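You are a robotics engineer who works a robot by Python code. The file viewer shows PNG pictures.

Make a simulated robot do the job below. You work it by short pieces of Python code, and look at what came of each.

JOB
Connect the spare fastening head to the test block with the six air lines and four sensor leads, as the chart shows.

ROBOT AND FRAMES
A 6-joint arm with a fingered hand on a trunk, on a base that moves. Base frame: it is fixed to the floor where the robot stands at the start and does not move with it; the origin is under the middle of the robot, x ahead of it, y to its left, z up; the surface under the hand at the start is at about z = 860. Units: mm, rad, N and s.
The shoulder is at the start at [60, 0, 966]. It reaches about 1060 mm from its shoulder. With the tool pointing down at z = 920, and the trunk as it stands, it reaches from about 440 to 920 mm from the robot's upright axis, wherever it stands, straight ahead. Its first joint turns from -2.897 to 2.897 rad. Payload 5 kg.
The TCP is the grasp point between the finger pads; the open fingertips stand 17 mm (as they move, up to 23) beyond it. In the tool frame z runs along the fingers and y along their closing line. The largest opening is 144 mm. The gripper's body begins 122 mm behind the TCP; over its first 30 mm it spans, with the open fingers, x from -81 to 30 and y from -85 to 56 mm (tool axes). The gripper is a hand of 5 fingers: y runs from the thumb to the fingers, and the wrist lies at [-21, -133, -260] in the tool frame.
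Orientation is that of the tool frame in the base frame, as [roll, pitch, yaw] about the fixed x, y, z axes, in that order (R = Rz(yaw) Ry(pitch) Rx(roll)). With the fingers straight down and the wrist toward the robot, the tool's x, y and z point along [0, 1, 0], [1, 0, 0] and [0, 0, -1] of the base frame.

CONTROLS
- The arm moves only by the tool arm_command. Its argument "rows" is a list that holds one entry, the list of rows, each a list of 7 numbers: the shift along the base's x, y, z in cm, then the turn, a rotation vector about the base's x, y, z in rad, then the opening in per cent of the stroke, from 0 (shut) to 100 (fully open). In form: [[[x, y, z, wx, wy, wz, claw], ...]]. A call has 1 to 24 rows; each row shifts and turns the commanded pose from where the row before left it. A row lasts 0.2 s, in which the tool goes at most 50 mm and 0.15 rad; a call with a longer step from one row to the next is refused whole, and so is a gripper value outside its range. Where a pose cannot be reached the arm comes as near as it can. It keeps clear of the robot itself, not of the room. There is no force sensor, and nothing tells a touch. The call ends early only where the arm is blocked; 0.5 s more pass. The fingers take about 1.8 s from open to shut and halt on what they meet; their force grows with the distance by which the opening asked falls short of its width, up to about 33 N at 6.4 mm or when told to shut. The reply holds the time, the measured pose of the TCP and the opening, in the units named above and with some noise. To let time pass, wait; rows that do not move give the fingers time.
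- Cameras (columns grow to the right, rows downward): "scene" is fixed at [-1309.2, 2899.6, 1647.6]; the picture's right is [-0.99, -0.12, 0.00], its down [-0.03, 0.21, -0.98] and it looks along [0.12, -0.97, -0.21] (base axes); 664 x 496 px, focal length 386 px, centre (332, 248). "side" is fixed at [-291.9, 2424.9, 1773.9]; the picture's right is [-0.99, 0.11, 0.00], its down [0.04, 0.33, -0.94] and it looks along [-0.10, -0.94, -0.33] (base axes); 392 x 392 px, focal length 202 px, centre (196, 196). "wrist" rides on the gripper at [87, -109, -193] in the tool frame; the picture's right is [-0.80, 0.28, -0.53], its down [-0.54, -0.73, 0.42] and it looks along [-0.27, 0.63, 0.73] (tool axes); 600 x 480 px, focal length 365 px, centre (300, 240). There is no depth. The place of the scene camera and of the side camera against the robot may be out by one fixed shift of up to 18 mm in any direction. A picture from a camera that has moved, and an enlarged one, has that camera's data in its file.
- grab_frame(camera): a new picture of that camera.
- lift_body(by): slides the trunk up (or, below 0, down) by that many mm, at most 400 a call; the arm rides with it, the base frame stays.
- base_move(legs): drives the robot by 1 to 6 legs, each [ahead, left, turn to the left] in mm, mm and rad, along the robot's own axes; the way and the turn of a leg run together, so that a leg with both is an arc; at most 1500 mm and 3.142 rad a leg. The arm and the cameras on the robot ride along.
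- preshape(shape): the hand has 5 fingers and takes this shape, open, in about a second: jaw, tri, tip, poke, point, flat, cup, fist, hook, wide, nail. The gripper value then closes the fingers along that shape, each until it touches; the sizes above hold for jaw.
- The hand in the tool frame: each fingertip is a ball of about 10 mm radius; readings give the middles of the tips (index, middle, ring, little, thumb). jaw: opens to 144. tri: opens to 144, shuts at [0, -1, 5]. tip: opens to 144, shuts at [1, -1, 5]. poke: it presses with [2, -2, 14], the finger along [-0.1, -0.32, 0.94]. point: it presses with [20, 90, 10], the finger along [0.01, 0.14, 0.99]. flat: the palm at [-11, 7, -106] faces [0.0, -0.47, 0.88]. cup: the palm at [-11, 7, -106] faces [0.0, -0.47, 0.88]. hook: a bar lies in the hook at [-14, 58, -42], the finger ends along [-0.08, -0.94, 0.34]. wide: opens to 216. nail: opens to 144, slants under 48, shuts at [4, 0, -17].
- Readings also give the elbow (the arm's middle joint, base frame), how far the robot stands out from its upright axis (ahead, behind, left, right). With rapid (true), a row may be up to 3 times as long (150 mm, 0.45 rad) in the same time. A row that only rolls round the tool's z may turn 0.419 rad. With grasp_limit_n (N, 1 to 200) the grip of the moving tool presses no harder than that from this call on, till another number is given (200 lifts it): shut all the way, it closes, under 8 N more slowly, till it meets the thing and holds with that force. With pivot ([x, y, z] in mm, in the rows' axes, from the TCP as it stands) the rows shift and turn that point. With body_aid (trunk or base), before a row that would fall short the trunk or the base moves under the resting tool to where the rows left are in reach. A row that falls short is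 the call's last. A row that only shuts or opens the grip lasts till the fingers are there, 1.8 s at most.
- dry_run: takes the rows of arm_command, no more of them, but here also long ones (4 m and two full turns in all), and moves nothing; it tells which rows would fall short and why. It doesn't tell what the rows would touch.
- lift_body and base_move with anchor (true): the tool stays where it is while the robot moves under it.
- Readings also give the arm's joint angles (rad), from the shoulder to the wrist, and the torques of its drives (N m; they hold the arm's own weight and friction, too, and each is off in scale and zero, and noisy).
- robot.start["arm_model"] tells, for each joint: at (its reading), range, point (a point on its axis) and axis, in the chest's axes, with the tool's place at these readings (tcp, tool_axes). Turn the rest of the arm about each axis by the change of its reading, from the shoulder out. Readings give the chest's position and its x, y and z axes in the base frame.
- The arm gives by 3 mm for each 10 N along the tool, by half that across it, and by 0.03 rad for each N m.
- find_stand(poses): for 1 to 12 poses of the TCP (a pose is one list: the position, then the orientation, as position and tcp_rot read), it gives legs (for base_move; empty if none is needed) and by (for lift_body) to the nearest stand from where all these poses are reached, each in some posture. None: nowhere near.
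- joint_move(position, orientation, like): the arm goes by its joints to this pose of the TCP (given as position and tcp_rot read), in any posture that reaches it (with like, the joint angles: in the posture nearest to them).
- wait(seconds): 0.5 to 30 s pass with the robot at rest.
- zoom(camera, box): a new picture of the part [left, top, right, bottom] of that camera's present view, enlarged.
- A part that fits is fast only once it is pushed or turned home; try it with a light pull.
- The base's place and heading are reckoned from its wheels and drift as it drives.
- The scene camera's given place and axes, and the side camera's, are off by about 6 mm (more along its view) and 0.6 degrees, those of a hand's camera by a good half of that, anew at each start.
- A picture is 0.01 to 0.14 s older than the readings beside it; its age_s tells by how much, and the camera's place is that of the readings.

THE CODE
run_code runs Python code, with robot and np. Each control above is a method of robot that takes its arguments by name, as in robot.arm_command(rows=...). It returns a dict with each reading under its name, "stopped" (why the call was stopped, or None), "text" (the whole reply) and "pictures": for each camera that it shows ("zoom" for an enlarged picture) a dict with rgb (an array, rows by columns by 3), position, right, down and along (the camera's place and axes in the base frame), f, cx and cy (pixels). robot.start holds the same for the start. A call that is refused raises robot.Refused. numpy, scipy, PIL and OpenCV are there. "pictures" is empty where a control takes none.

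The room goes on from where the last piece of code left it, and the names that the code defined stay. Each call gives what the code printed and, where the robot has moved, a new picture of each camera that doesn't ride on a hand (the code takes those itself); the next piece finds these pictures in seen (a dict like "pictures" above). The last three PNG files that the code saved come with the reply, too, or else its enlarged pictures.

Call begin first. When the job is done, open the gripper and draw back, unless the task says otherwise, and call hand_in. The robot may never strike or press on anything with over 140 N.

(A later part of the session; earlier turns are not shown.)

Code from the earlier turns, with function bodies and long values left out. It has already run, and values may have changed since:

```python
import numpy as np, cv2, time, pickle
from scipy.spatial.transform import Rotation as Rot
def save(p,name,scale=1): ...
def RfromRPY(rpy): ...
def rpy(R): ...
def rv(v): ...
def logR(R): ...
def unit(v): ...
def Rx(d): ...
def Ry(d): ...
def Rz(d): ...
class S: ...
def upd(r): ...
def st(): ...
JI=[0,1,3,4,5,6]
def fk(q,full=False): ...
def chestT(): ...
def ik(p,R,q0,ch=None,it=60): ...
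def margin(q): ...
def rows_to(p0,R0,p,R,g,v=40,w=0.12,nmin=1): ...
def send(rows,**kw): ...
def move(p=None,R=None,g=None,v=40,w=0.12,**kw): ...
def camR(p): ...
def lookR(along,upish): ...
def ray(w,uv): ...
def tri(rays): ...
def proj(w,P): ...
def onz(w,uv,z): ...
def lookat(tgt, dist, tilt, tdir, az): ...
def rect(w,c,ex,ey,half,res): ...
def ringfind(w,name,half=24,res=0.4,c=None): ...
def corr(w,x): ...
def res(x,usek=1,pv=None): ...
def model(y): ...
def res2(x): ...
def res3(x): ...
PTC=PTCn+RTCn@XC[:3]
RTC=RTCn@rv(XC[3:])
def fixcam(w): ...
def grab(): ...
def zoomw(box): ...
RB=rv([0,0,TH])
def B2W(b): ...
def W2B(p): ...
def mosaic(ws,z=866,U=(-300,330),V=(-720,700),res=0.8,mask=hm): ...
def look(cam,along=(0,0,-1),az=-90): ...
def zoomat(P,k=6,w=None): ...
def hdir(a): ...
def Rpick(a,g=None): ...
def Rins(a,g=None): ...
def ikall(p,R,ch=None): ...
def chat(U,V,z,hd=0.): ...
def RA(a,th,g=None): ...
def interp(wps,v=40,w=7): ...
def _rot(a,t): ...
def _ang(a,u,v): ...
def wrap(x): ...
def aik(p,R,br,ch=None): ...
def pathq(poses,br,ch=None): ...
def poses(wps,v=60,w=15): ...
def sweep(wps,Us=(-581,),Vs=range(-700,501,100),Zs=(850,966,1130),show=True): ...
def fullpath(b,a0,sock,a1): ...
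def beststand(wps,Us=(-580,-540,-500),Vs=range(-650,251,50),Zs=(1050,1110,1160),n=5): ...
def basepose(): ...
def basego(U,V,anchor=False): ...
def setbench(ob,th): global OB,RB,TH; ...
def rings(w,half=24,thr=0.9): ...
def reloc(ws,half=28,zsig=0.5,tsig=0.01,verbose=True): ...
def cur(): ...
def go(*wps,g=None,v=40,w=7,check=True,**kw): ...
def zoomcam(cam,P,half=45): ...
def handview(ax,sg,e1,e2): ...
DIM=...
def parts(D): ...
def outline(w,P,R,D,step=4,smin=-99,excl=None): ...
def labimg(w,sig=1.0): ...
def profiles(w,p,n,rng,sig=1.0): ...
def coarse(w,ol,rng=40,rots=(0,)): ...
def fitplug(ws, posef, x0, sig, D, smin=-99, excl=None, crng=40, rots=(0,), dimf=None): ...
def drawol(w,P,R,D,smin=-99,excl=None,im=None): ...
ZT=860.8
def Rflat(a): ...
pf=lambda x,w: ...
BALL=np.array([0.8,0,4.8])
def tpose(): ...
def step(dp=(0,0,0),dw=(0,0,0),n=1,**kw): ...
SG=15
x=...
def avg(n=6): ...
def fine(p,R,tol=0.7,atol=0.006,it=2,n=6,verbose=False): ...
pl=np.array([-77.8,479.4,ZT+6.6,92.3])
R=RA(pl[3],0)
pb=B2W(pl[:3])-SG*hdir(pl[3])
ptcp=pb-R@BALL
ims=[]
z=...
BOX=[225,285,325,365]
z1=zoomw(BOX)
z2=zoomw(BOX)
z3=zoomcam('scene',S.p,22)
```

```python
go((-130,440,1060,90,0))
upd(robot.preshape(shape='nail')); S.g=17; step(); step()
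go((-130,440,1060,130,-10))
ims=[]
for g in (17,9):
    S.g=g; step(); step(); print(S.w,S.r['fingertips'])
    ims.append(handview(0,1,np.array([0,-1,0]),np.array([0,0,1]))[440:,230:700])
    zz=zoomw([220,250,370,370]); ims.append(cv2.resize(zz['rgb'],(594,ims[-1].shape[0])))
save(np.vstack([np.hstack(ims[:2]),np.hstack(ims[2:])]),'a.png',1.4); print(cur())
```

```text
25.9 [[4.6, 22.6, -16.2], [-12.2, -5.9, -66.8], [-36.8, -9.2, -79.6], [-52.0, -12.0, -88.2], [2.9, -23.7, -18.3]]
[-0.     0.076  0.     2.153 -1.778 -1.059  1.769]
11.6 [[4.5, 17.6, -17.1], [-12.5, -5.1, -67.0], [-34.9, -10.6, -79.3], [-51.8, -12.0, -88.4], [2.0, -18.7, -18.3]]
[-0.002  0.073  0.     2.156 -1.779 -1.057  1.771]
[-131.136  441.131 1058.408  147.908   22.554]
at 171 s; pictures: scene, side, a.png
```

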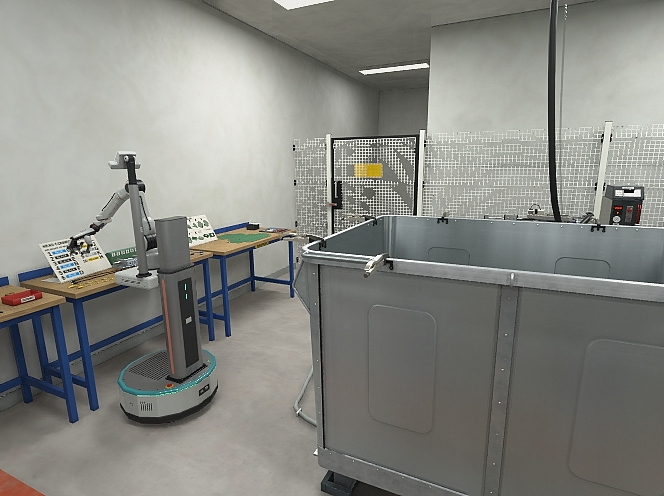

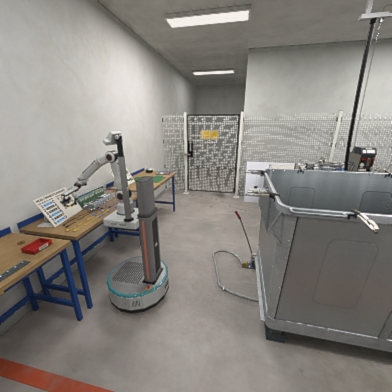

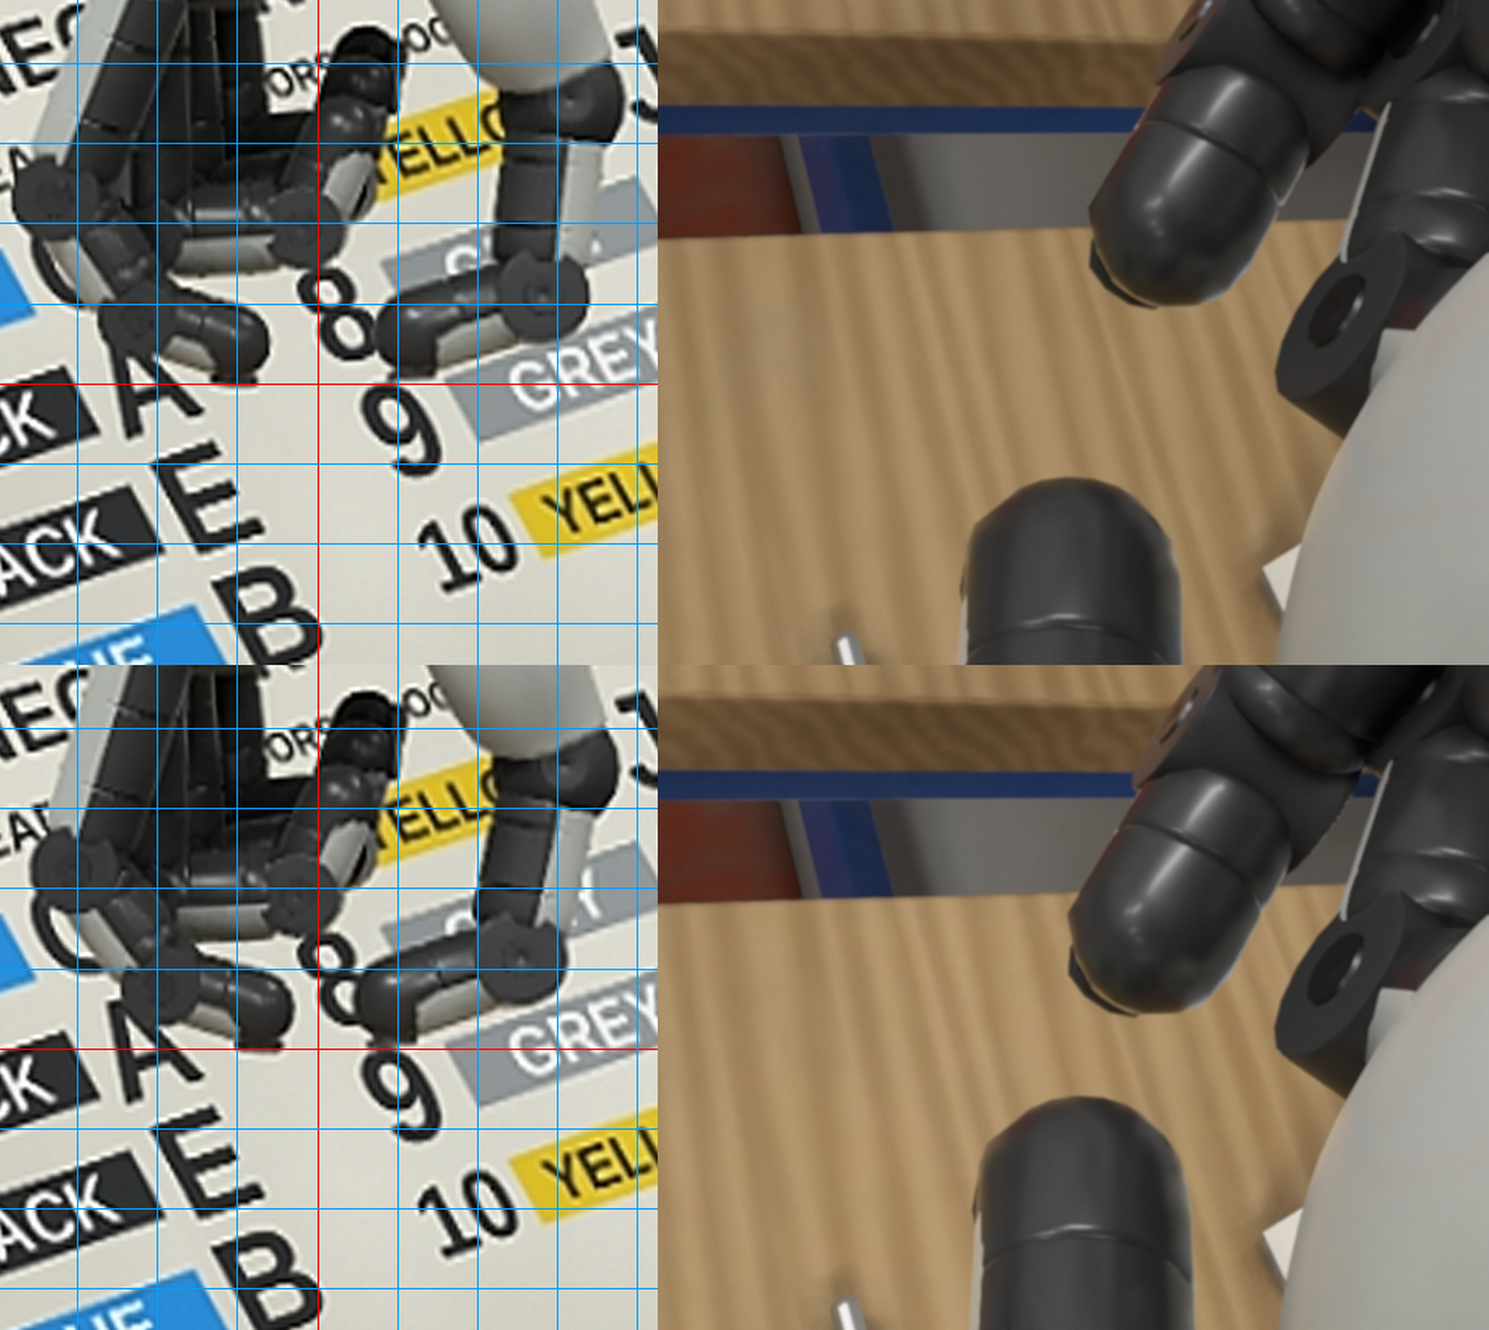

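```python
GAM=70; BALL=np.array([3.5,0,-17.4])
def jac():
    pp,RR,pts,axs=fk(S.q,True); c,Rc=chestT(); pb=pp+RR@BALL
    return np.array([Rc@np.cross(a,pb-o)/1000 for o,a in zip(pts,axs)])
def force(t0):
    J=jac(); W=np.array([1,1,1,2,2,2.]); return RB.T@np.linalg.lstsq(J*W[:,None],-(S.tq-t0)[JI]*W,rcond=None)[0]
def ballB(): return W2B(S.p+S.R@BALL)
def cur():
    b=ballB(); y=RB.T@S.R[:,1]; a=(np.degrees(np.arctan2(y[1],y[0]))+90)%360
    g=np.radians(GAM); d=S.R@[np.sin(g),0,np.cos(g)]
    return np.r_[b,a,np.degrees(np.arctan2(-d[2],d@hdir(a)))]
def poseof(x): R=RA(x[3],x[4]); return B2W(x[:3])-R@BALL,R
def poses(wps,v=60,w=15): return [poseof(x) for x in interp(wps,v,w)]
def go(*wps,g=None,v=40,w=7,check=True,**kw):
    if g is not None: S.g=g
    P=[poseof(x) for x in interp([cur()]+[np.array(x,float) for x in wps],v,w)[1:]]
    if check:
        m,Q=pathq(P,-1)
        assert m>-0.05 and min(margin(q) for q in Q)>0.02,('path',m,None if Q is None else Q[:,JI])
    rows=[]; p0,R0=S.p,S.R
    for p,R in P: rows+=rows_to(p0,R0,p,R,S.g,49,0.148); p0,R0=p,R
    r=send(rows,**kw); S.err=(RB.T@(S.p-p0),logR(S.R@R0.T)); return r
def steady(w):
    # replace a picture's noisy pose by the averaged readings
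    w=dict(w); Rc=S.R@RTC; w['position']=S.p+S.R@PTC; w['right'],w['down'],w['along']=Rc.T; return w
def locate(pl,kind='air',crng=90,dr=12):
    avg(6); w=steady(grab()); z=steady(zoomat(B2W(pl[:3])-7*hdir(pl[3]),5,w)); D=DIM[kind]
    x,info=fitplug([z],pf,[pl[0],pl[1],ZT+D['af']/2,pl[3]],[10,10,0.01,10],D,crng=crng,rots=np.radians(np.arange(-dr,dr+1,2)))
    print('plug',x,'med %.2f'%info['med'],info['ok']); return x,drawol(z,*pf(x,z),D),w
def touchdown(zexp,thr=3.0,dz=1.2,over=5):
    avg(3); step((0,0,zexp+7-ballB()[2]),n=3); step((0,0,-3)); avg(4); t0=S.tq.copy(); zc=ballB()[2]
    while zc>zexp-over:
        step((0,0,-dz)); zc-=dz; avg(3); F=force(t0); print('  cmd %.1f'%zc,ballB(),F)
        if F[2]>thr: break
    return F
go((-110,430,980,90,0),g=16)
go((-77,420,925,90,0))
pl,im,w=locate([-77,480,867,92]); save(np.hstack([w['rgb'],im]),'a.png',1.3)
```

```text
plug [-78.786 479.55  867.401  93.104] med 0.69 [np.float64(0.8)]
at 176 s; pictures: scene, side, a.png
```

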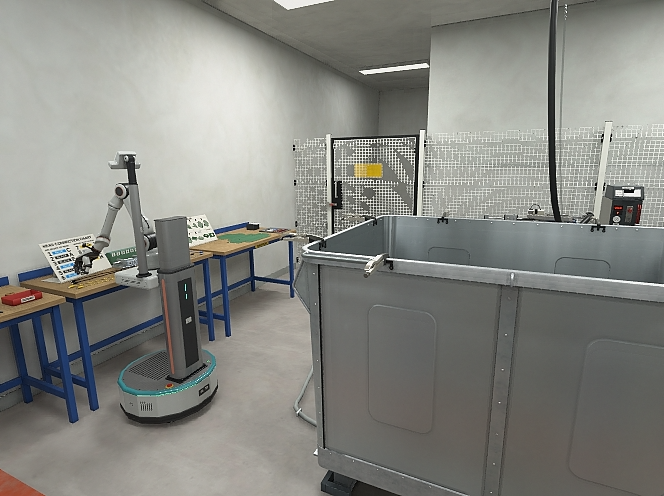

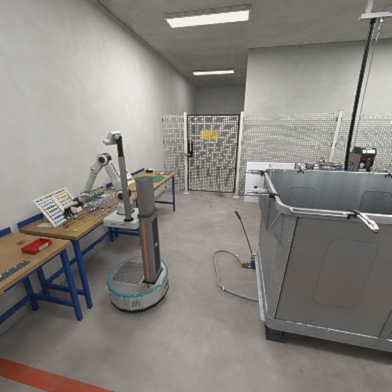

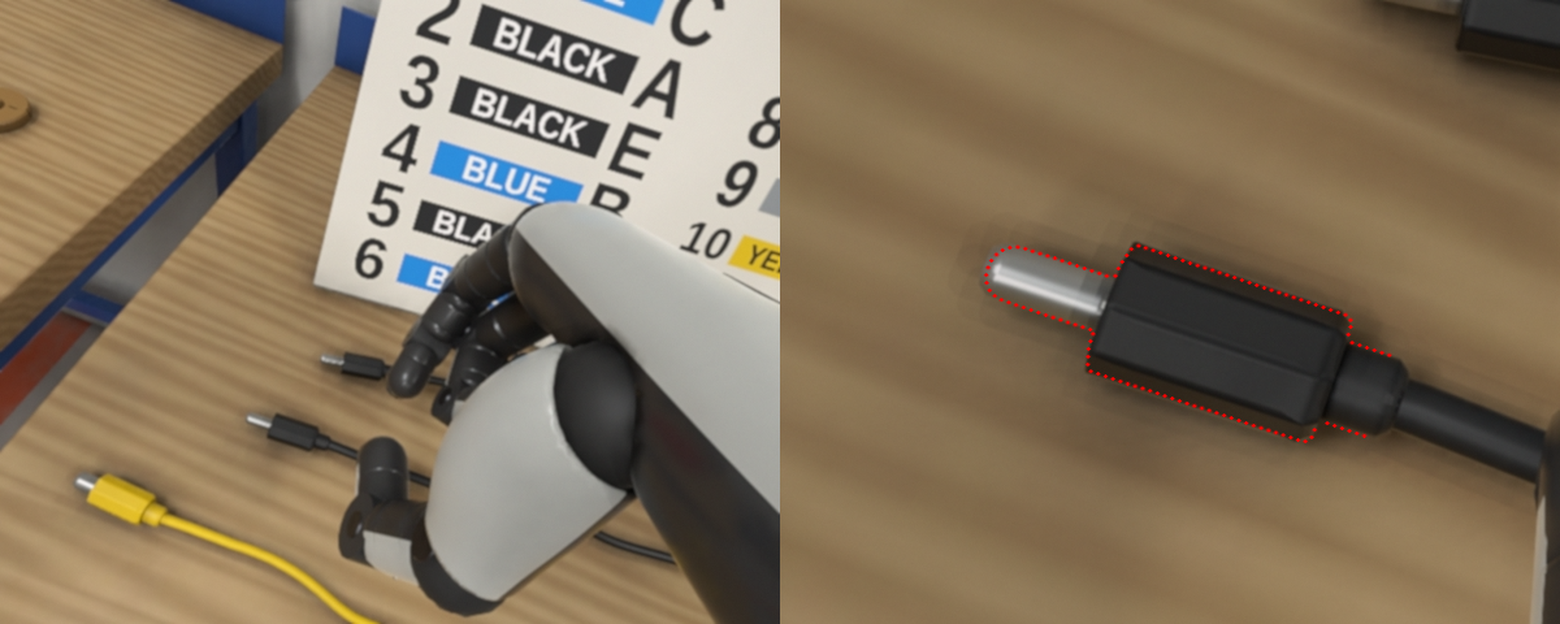

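```python
def over(pl,sg=15,z=893):
    b=np.r_[pl[:2]-sg*np.array([np.cos(np.radians(pl[3])),np.sin(np.radians(pl[3]))]),z,pl[3],0]
    go(b); return fine(*poseof(b))
print(over(pl))
F=touchdown(872.5)
BOX=[250,262,350,342]
z0=zoomw(BOX)
S.g=0; step(grasp_limit_n=8); step(); step(); avg(2); print(S.w,S.ft[0],S.ft[4],ballB())
z1=zoomw(BOX)
step(grasp_limit_n=200); step(); avg(2); print(S.w,S.ft[0],S.ft[4],ballB())
z2=zoomw(BOX)
step((0,0,32),n=4); avg(3); print(S.w,S.ft[0],S.ft[4],ballB())
z3=zoomw(BOX); z4=zoomcam('scene',S.p,22)
save(np.vstack([np.hstack([z0['rgb'],z1['rgb']]),np.hstack([z2['rgb'],z3['rgb']])]),'a.png'); save(z4,'b.png')
```

```text
(array([-0.325, -1.289,  0.544]), array([-0.001,  0.001,  0.   ]))
  cmd 875.5 [-79.147 466.213 875.456] [ 0.352  0.753 -0.795]
  cmd 874.3 [-77.905 466.6   873.356] [ 0.539  0.324 -0.918]
  cmd 873.1 [-78.904 467.362 873.656] [ 0.639  0.781 -0.232]
  cmd 871.9 [-79.039 467.415 873.189] [-0.126 -0.116  1.965]
  cmd 870.7 [-78.959 465.97  872.856] [-0.541  0.269  3.924]
9.4 [  4.8   13.75 -15.45] [  3.05 -17.35 -18.2 ] [-79.858 466.13  872.056]
8.6 [  5.1  13.2 -15.5] [  3.5 -16.2 -18.4] [-80.063 466.113 872.056]
7.9 [  5.7    12.533 -16.167] [  3.5 -16.2 -18.4] [-79.483 465.578 902.656]
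at 202 s; pictures: scene, side, a.png, b.png
```

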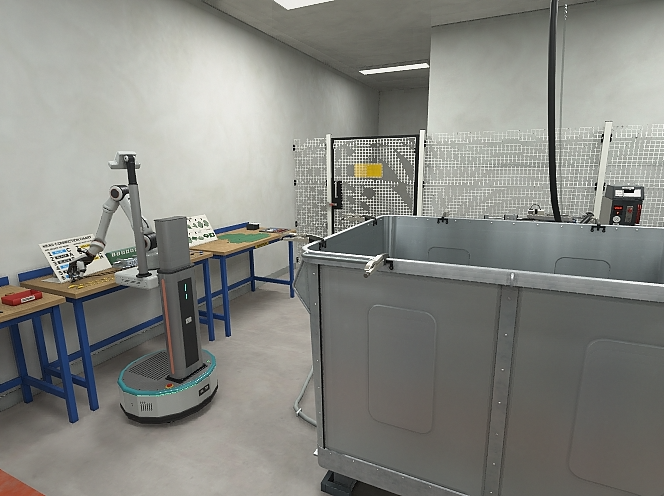

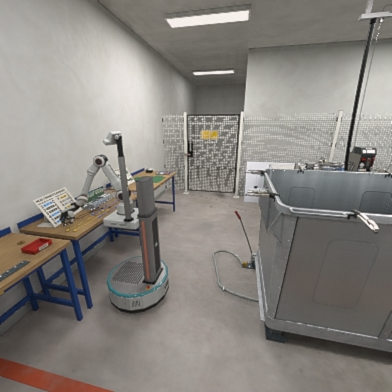

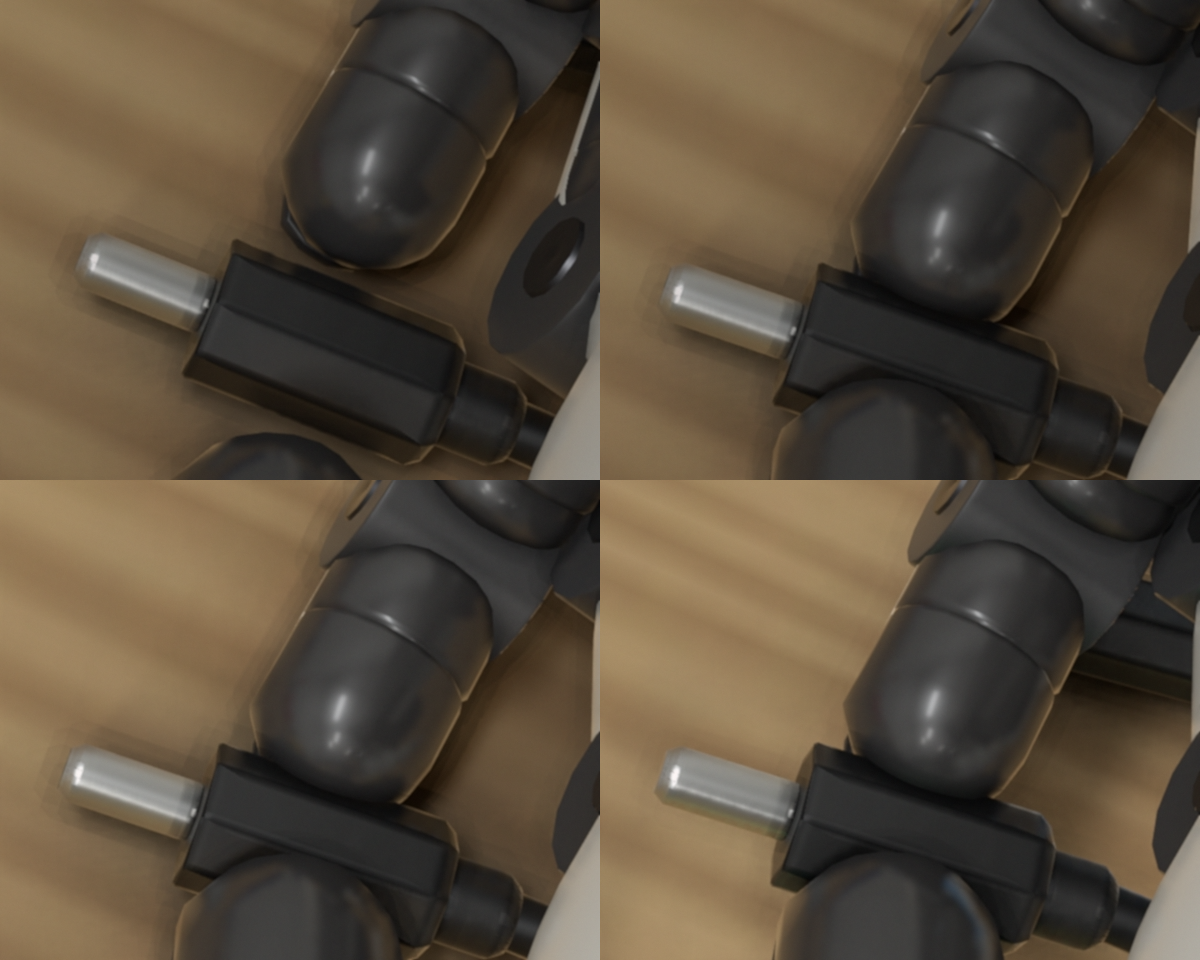

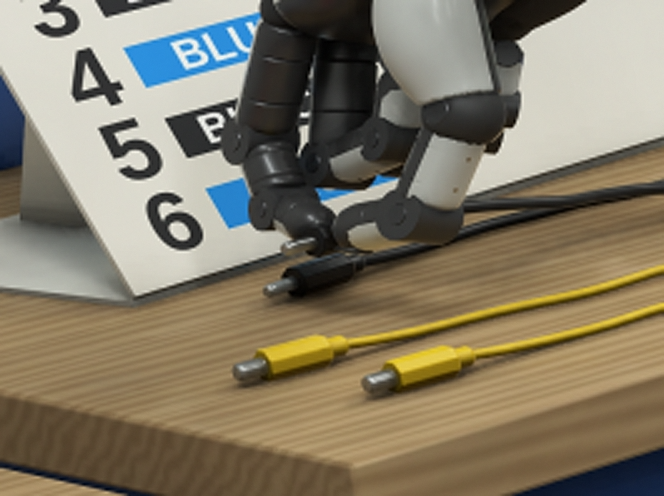

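```python
def toolcam(w):
    w=dict(w); w['position']=PTC.copy(); w['right'],w['down'],w['along']=RTC.T; return w
def hf(x,w=None):
    # x: front-face centre (along nominal axis, y, up) from BALL; pitch(down +), yaw, roll in deg
    g=np.radians(GAM); s,c=np.sin(g),np.cos(g); d=np.array([s,0,c]); n=np.array([c,0,-s]); M=np.array([d,np.cross(n,d),n]).T
    return BALL+M@x[:3], M@Ry(x[3])@Rz(x[4])@Rx(x[5])
def fingermask(ft):
    def ex(w,p):
        for tip,back in ((ft[0],[0,24,-7]),(ft[4],[0,-33,-9])):
            a,b=proj(w,np.array([tip,np.array(tip)+back])); r=10.6*w['f']/((np.array(tip)-PTC)@RTC[:,2])
            t=np.clip((p-a)@(b-a)/((b-a)@(b-a)),0,1)
            if np.linalg.norm(p-a-t*(b-a))<r: return True
        return False
    return ex
def inhand(x0=None,kind='air',crng=24,sig=(3,0.5,1.0,6,5,3),z=None):
    z=toolcam(z or zoomw(BOX)); ft=np.array(S.r['fingertips']); D=DIM[kind]; ex=fingermask(ft)
    ym=-(ft[0][1]+ft[4][1])/2
    if x0 is None: x0=[14,ym,-5,0,0,0]
    x,info=fitplug([z],hf,x0,sig,D,excl=ex,crng=crng,rots=np.radians(np.arange(-8,9,1)))
    P,R=hf(x); S.hx=x; S.hP,S.hR=P,R
    print('inhand',x,'med %.2f'%info['med'],info['ok'],'ymid %.1f w %.1f'%(ym,S.w),'tip px',proj(z,P+R[:,0]*D['Lp'])[0]); return x,drawol(z,P,R,D,excl=ex)
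x,im0=inhand(z=z2); x,im1=inhand()
upd(robot.wait(seconds=10)); x,im2=inhand()
go((-90,635,905,92,0),v=20); x,im3=inhand()
z4=zoomcam('scene',B2W([-80,350,900]),50)
save(np.vstack([np.hstack([im0,im1]),np.hstack([im2,im3])]),'a.png'); save(z4,'b.png',1.5)
```

```text
inhand [12.453  2.597 -3.102 -0.14   3.545 -0.938] med 0.27 [np.float64(0.66)] ymid 2.0 w 7.9 tip px [ 64.007 289.   ]
inhand [12.834  1.777 -4.936 -2.188  5.673 -5.152] med 0.22 [np.float64(0.8)] ymid 2.0 w 7.9 tip px [ 60.113 291.021]
inhand [13.271  1.112 -4.862 -1.779  2.391 -2.567] med 0.21 [np.float64(0.73)] ymid 1.7 w 7.8 tip px [ 60.654 277.18 ]
inhand [14.102  2.433 -2.579 -2.063 -1.867 -2.862] med 0.56 [np.float64(0.83)] ymid 1.6 w 5.8 tip px [ 55.37 266.25]
at 214 s; pictures: scene, side, a.png, b.png
```

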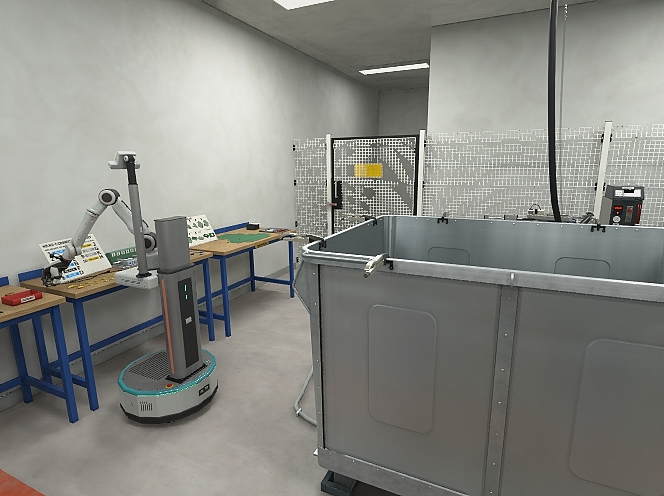

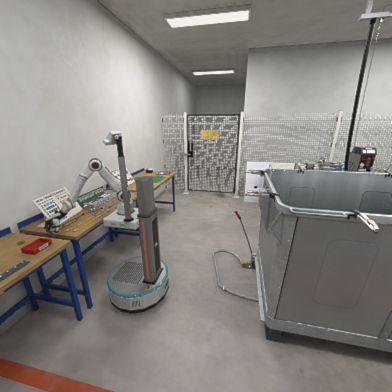

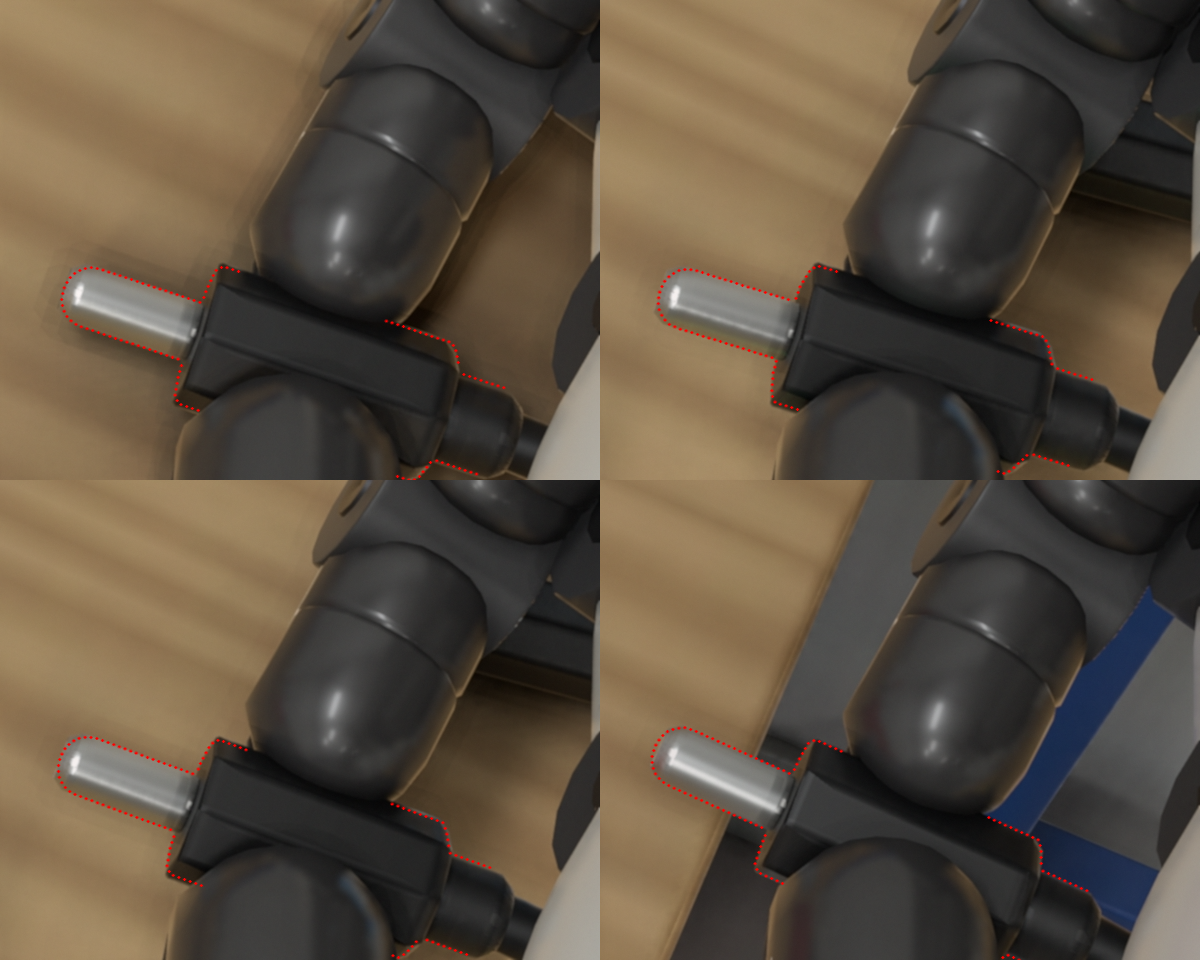

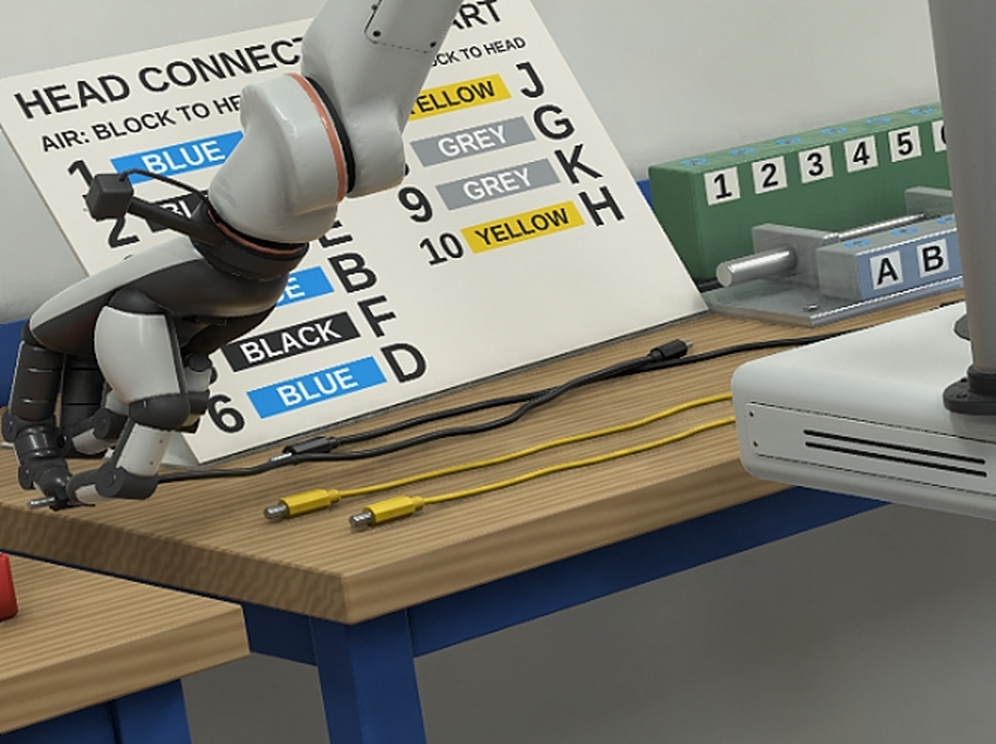

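```python
step(grasp_limit_n=10); print(S.w,S.r['fingertips'])
go((-130,560,895,110,0),v=20); x,im0=inhand(S.hx)
upd(robot.wait(seconds=10)); x,im1=inhand(S.hx)
upd(robot.wait(seconds=20)); x,im2=inhand(S.hx); print(S.r['fingertips'])
z4=zoomcam('scene',B2W([-80,350,900]),50)
save(np.hstack([im0,im1,im2]),'a.png'); save(z4,'b.png',1.5)
```

```text
6.7 [[4.9, 13.7, -15.9], [-11.9, -2.7, -84.5], [-35.8, -5.6, -93.6], [-52.6, -6.2, -101.3], [4.5, -15.8, -18.4]]
inhand [13.794  3.179 -3.407 -2.805 -0.852 -5.574] med 0.51 [np.float64(0.61)] ymid 2.0 w 5.5 tip px [ 53.788 278.473]
inhand [13.963  3.703 -3.497 -2.577  0.235 -5.904] med 0.47 [np.float64(0.63)] ymid 1.3 w 4.3 tip px [ 49.188 285.077]
inhand [13.943  3.781 -3.349 -2.964  0.44  -6.133] med 0.46 [np.float64(0.64)] ymid 1.3 w 4.3 tip px [ 49.299 285.185]
[[4.7, 12.4, -15.0], [-11.8, -3.9, -81.7], [-35.5, -7.5, -90.1], [-52.0, -8.9, -98.1], [3.8, -15.1, -17.0]]
at 247 s; pictures: scene, side, a.png, b.png
```

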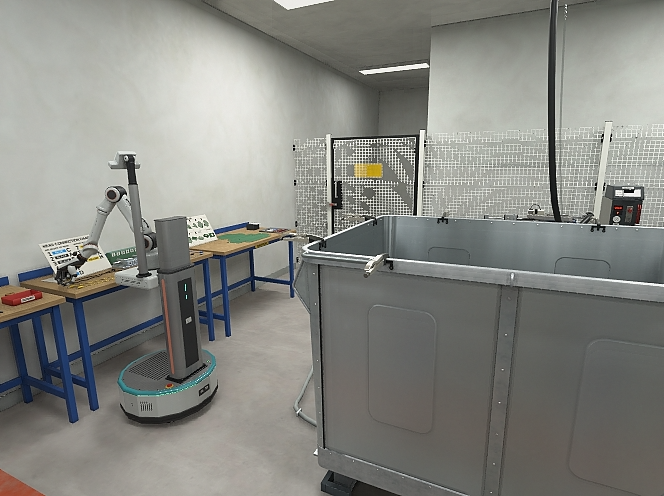

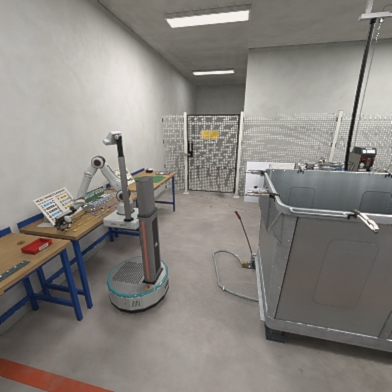

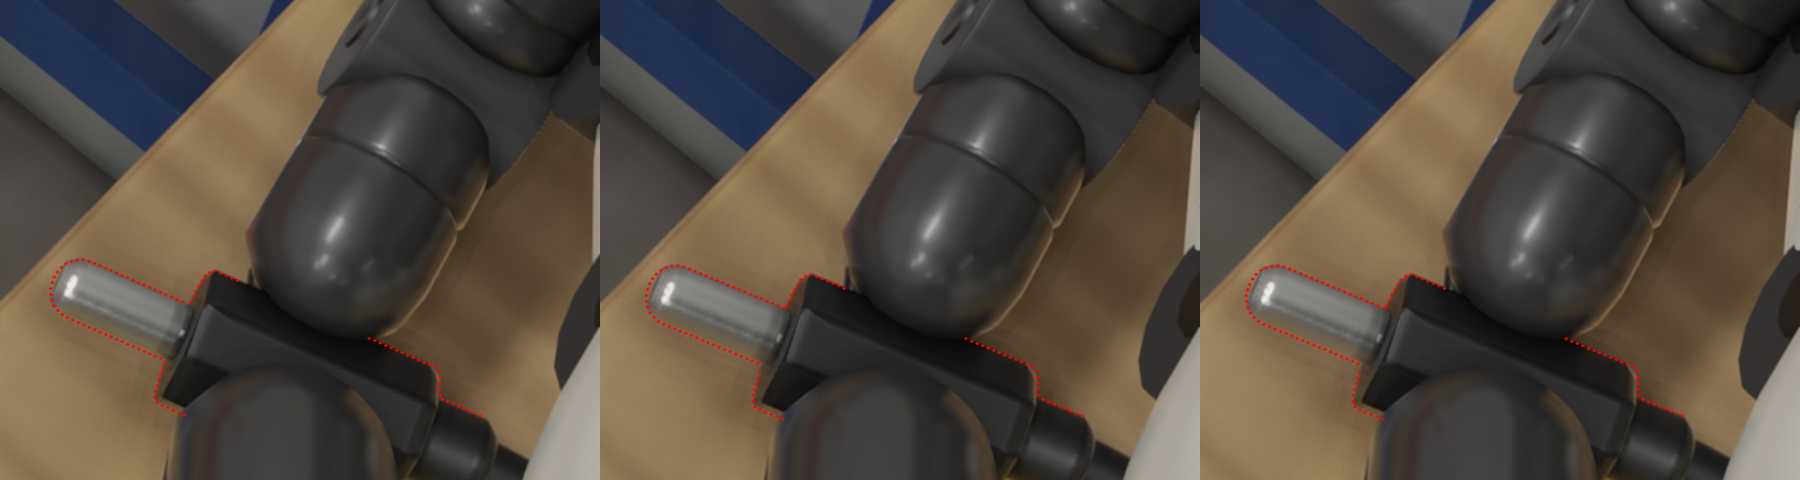

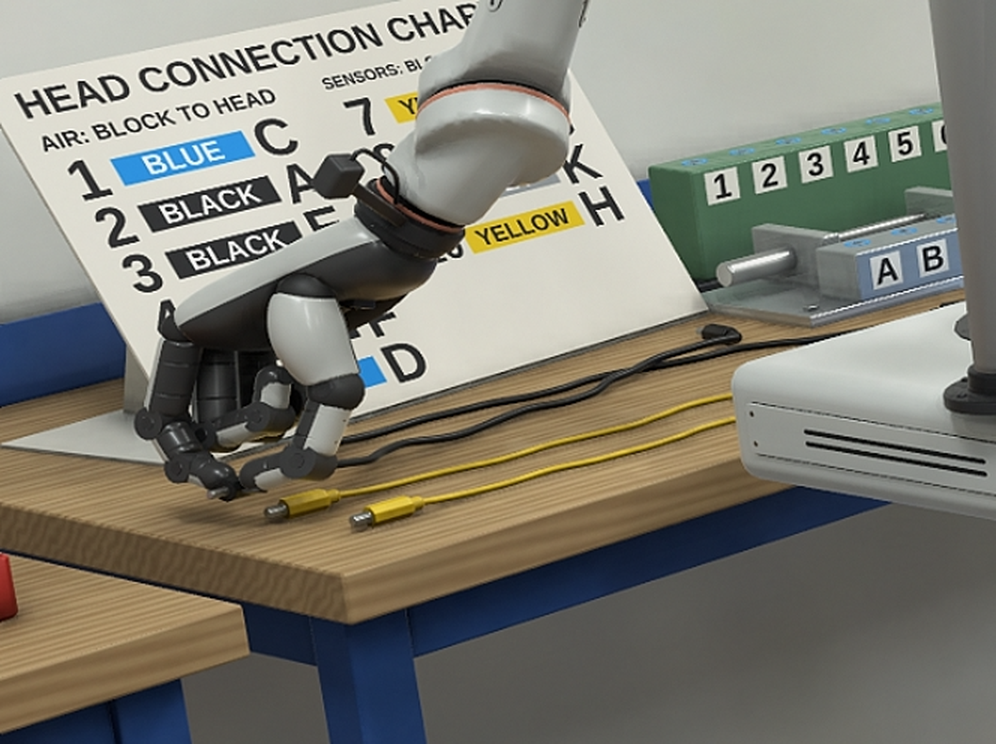

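```python
go((-170,540,1000,115,0),(-170,400,1150,140,0),v=25,w=5)
z4=zoomcam('scene',B2W([-100,300,1000]),55); z5=zoomcam('side',B2W([-100,300,1000]),36)
x,im=inhand(S.hx); w=grab()
save(np.hstack([z4['rgb'],cv2.resize(z5['rgb'],(496,496))]),'b.png',1.4); save(np.hstack([w['rgb'],im]),'a.png')
```

```text
inhand [13.717  3.099 -4.262 -3.547  0.389 -8.391] med 0.61 [np.float64(0.85)] ymid 0.9 w 4.5 tip px [ 52.842 283.567]
at 250 s; pictures: scene, side, b.png, a.png
```

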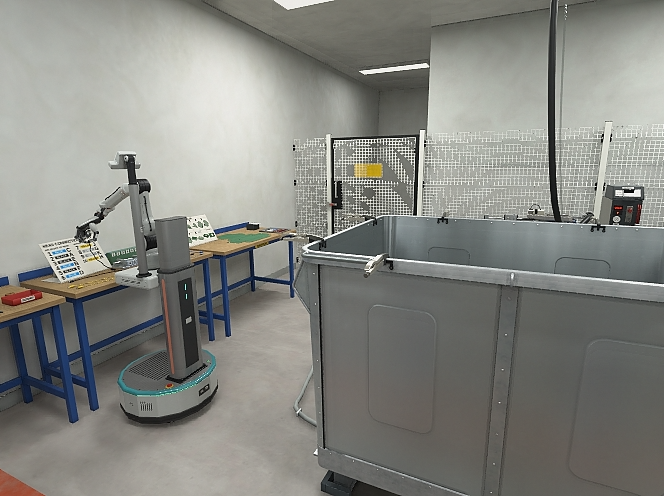

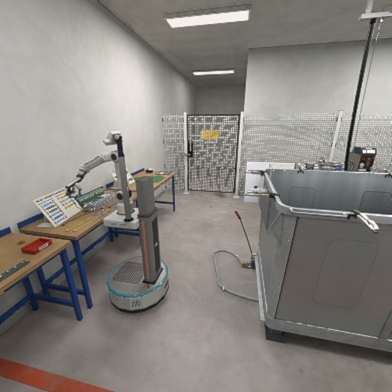

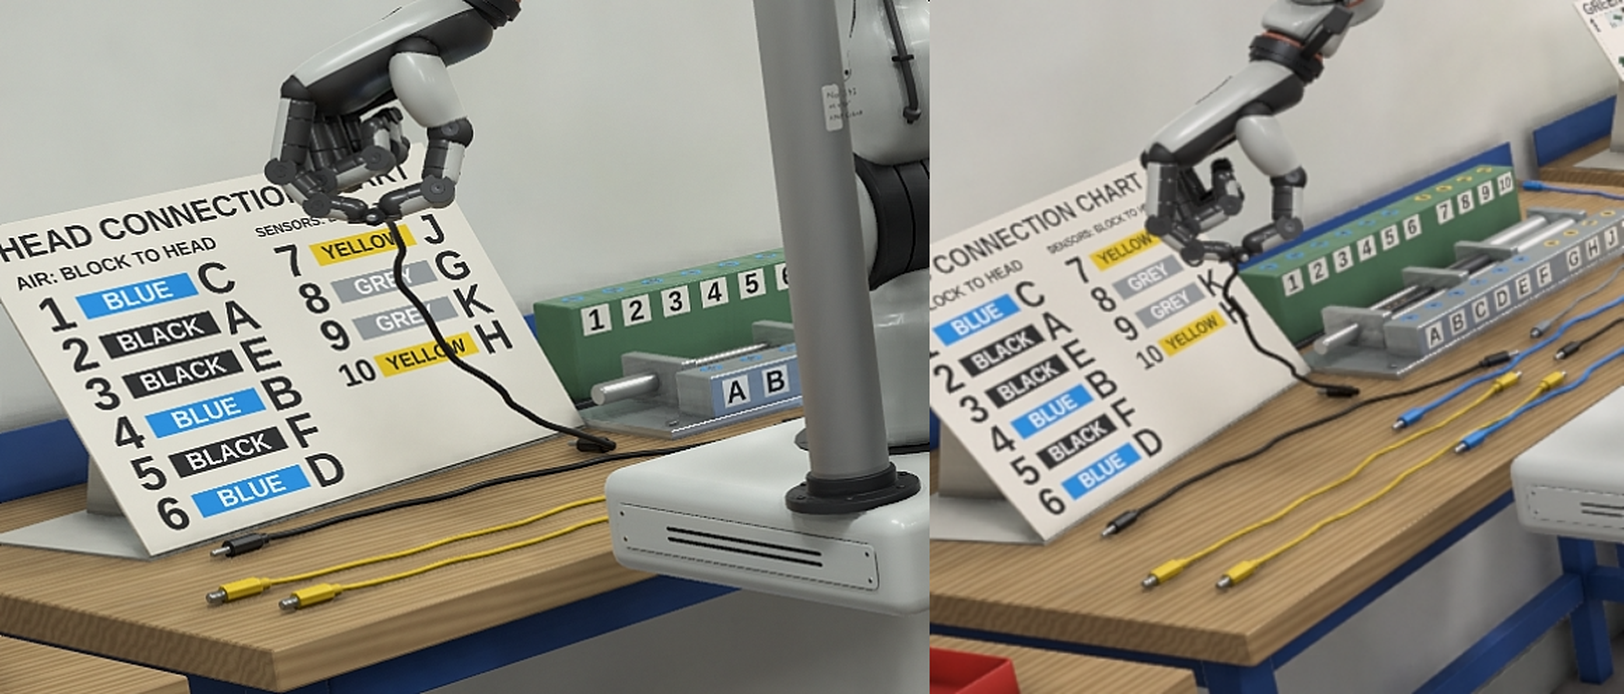

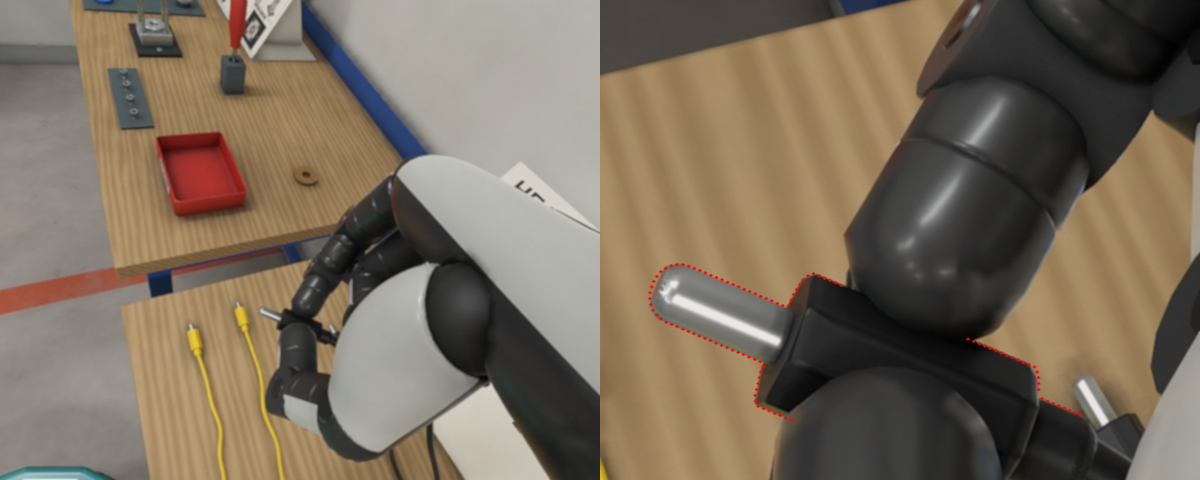

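```python
go((-120,400,1360,170,0),(-90,440,1370,215,0),v=25,w=5); upd(robot.wait(seconds=2))
z4=zoomcam('scene',B2W([-100,350,1100]),60); z5=zoomcam('side',B2W([-100,350,1100]),40)
save(np.hstack([z4['rgb'],cv2.resize(z5['rgb'],(496,496))]),'b.png',1.4); print(S.w,cur())
```

```text
Traceback (most recent call last):
  File "code36", line 2, in <module>
    go((-120,400,1360,170,0),(-90,440,1370,215,0),v=25,w=5); upd(robot.wait(seconds=2))
    ~~^^^^^^^^^^^^^^^^^^^^^^^^^^^^^^^^^^^^^^^^^^^^^^^^^^^^^
  File "code31", line 20, in go
    assert m>-0.05 and min(margin(q) for q in Q)>0.02,('path',m,None if Q is None else Q[:,JI])
           ^^^^^^^^^^^^^^^^^^^^^^^^^^^^^^^^^^^^^^^^^^
AssertionError: ('path', -1, None)
at 250 s; pictures: none, as the robot has not moved
```

```python
def scan(b,ths=(0,20,40,60,90),As=range(90,286,15)):
    print('      ',' '.join('%5d'%a for a in As))
    for th in ths:
        s=''
        for a in As:
            m,Q=pathq([poseof([*b,a,th])],-1); s+=' %5.2f'%m if Q is not None else '     .'
        print('%6d'%th+s)
for b in [(-100,420,1360),(-80,300,1200),(-75,100,1000),(0,0,960)]: print(b); scan(b)
```

```text
(-100, 420, 1360)
          90   105   120   135   150   165   180   195   210   225   240   255   270   285
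     0  0.23  0.04 -0.09  0.05  0.11  0.10 -0.04     .     .     .     .     .     .     .
    20 -0.17  0.04 -0.13  0.16  0.37  0.51  0.58  0.53  0.14     .     .     .     .     .
    40 -0.12 -0.18 -0.21  0.06  0.36  0.62  0.83  1.01  0.74  0.41 -0.24     .     .     .
    60  0.07  0.15  0.13 -0.09 -0.12  0.38  0.74  0.83  0.96  0.76  0.39     .     .     .
    90  0.28  0.49  0.59  0.35 -0.02 -0.12  0.32  0.41  0.54  0.72  0.54  0.00     .     .
(-80, 300, 1200)
          90   105   120   135   150   165   180   195   210   225   240   255   270   285
     0  0.03  0.30  0.46  0.56  0.61  0.63  0.61  0.33 -0.07     .     .     .     . -0.26
    20 -0.13  0.09  0.48  0.66  0.77  0.86  0.93  0.83  0.60  0.36  0.10     .     .     .
    40  0.10 -0.08 -0.10  0.32  0.54  0.62  0.72  0.85  0.93  0.69  0.43  0.12     .     .
    60  0.38  0.43  0.14 -0.18  0.30  0.35  0.45  0.57  0.72  0.84  0.54  0.18     .     .
    90  0.55  0.34  0.17  0.03 -0.03 -0.01  0.09  0.24  0.43  0.64  0.45 -0.09     .     .
(-75, 100, 1000)
          90   105   120   135   150   165   180   195   210   225   240   255   270   285
     0  0.48  0.62  0.78  0.89  0.88  0.88  0.77  0.61  0.49  0.45  0.50  0.33  0.10 -0.12
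    20  0.24  0.44  0.54  0.66  0.78  0.81  0.79  0.77  0.75  0.70  0.63  0.51  0.35  0.17
    40 -0.00  0.00  0.28  0.39  0.49  0.61  0.75  0.87  0.85  0.83  0.71  0.58  0.50  0.50
    60  0.22  0.14  0.11  0.15  0.23  0.36  0.51  0.68  0.86  0.88  0.63  0.38  0.11     .
    90  0.23  0.07 -0.04 -0.07 -0.01  0.13  0.32  0.53  0.76  0.64  0.29     .     .     .
(0, 0, 960)
          90   105   120   135   150   165   180   195   210   225   240   255   270   285
     0  0.75  0.91  0.89  0.66  0.40  0.02     .     .     .     .     .  0.16  0.12 -0.16
    20  0.33  0.57  0.81  0.82  0.83  0.73  0.55  0.36  0.17  0.00     .  0.05  0.28  0.22
    40 -0.10  0.11  0.37  0.63  0.88  0.92  0.91  0.76  0.56  0.35  0.05     .     .     .
    60  0.32  0.18  0.25  0.45  0.60  0.76  0.95  1.01  0.76  0.48     .     .     .     .
    90  0.47  0.33  0.26  0.27  0.37  0.53  0.75  1.00  0.76  0.31     .     .     .     .
at 250 s; pictures: none, as the robot has not moved
```

```python
go((-160,400,1200,165,20),(-110,420,1370,195,30),v=25,w=5); upd(robot.wait(seconds=2))
def views(b,half=55,name='b.png',sc=1.4):
    z4=zoomcam('scene',B2W(b),half); z5=zoomcam('side',B2W(b),int(half*0.6))
    a=z4['rgb']; save(np.hstack([a,cv2.resize(z5['rgb'],(a.shape[0],a.shape[0]))]),name,sc); return z4,z5
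views([-100,350,1100],60); print(S.w,cur())
```

```text
5.3 [-107.701  419.561 1369.839  194.934   29.969]
at 256 s; pictures: scene, side, b.png
```

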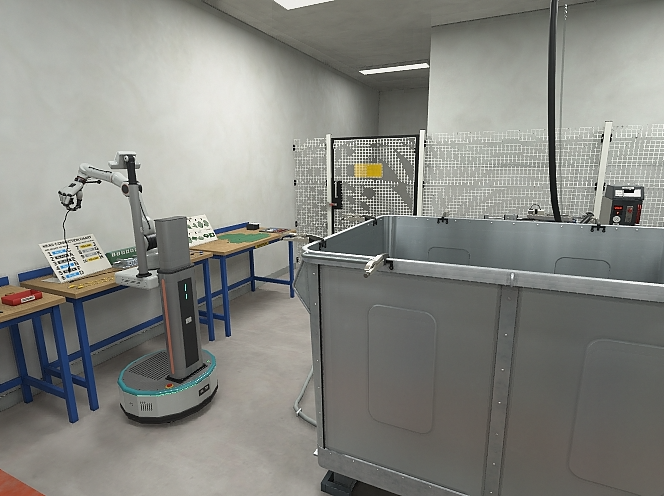

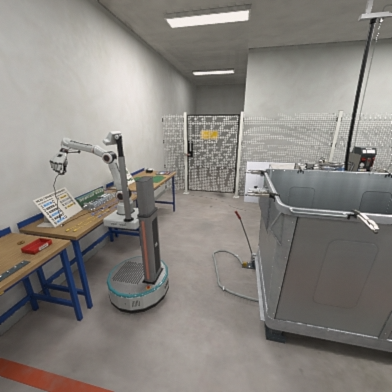

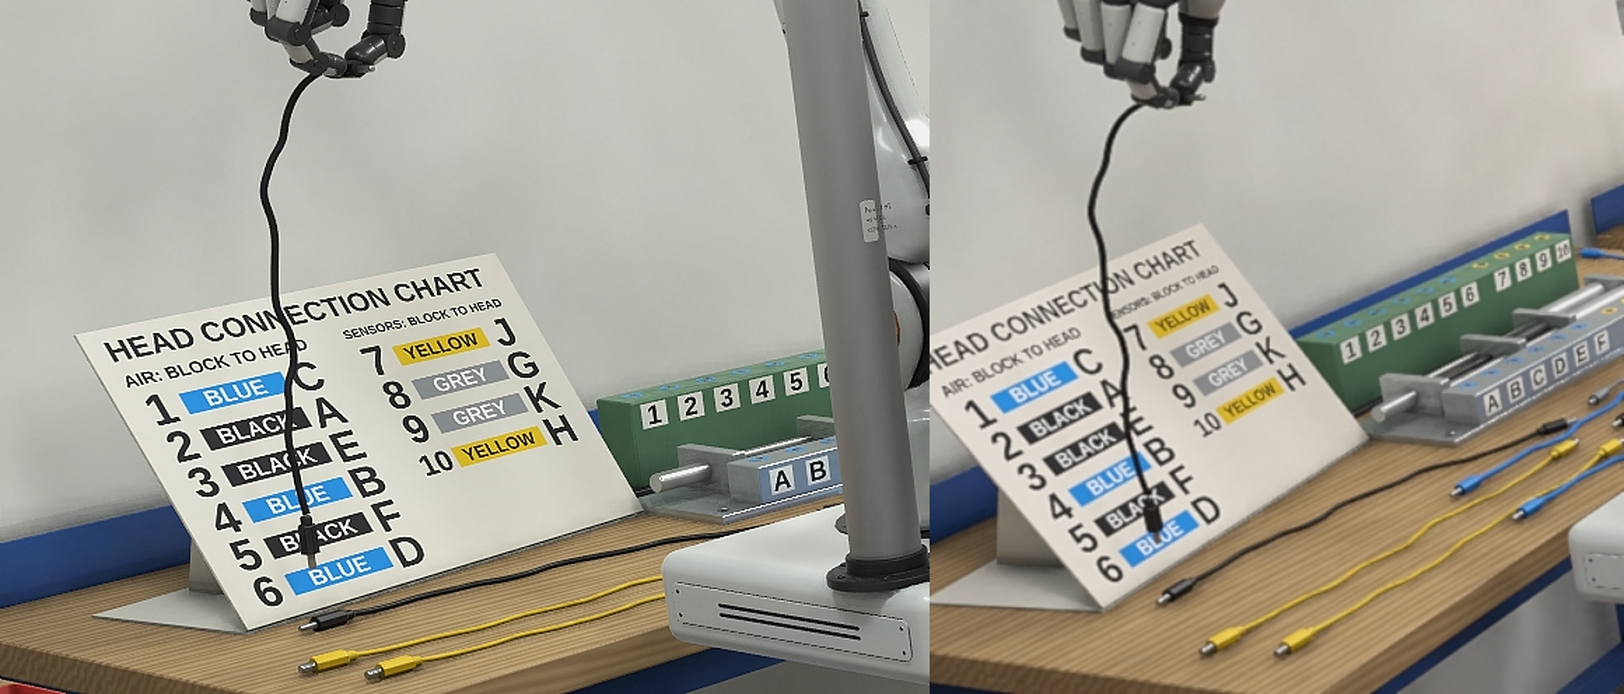

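```python
x,im=inhand(S.hx); z=zoomcam('scene',S.p,16); print(S.r['fingertips'])
save(np.hstack([im,cv2.resize(z['rgb'],(640,480))]),'a.png',1.4)
```

```text
inhand [ 12.574   1.364  -1.426 -14.781  -6.644 -10.161] med 0.78 [np.float64(0.44)] ymid 1.6 w 5.3 tip px [ 88.52  236.572]
[[5.0, 13.0, -15.3], [-11.8, -3.3, -79.5], [-35.1, -7.3, -90.5], [-52.3, -8.6, -97.6], [3.2, -16.2, -17.0]]
at 260 s; pictures: a.png
```

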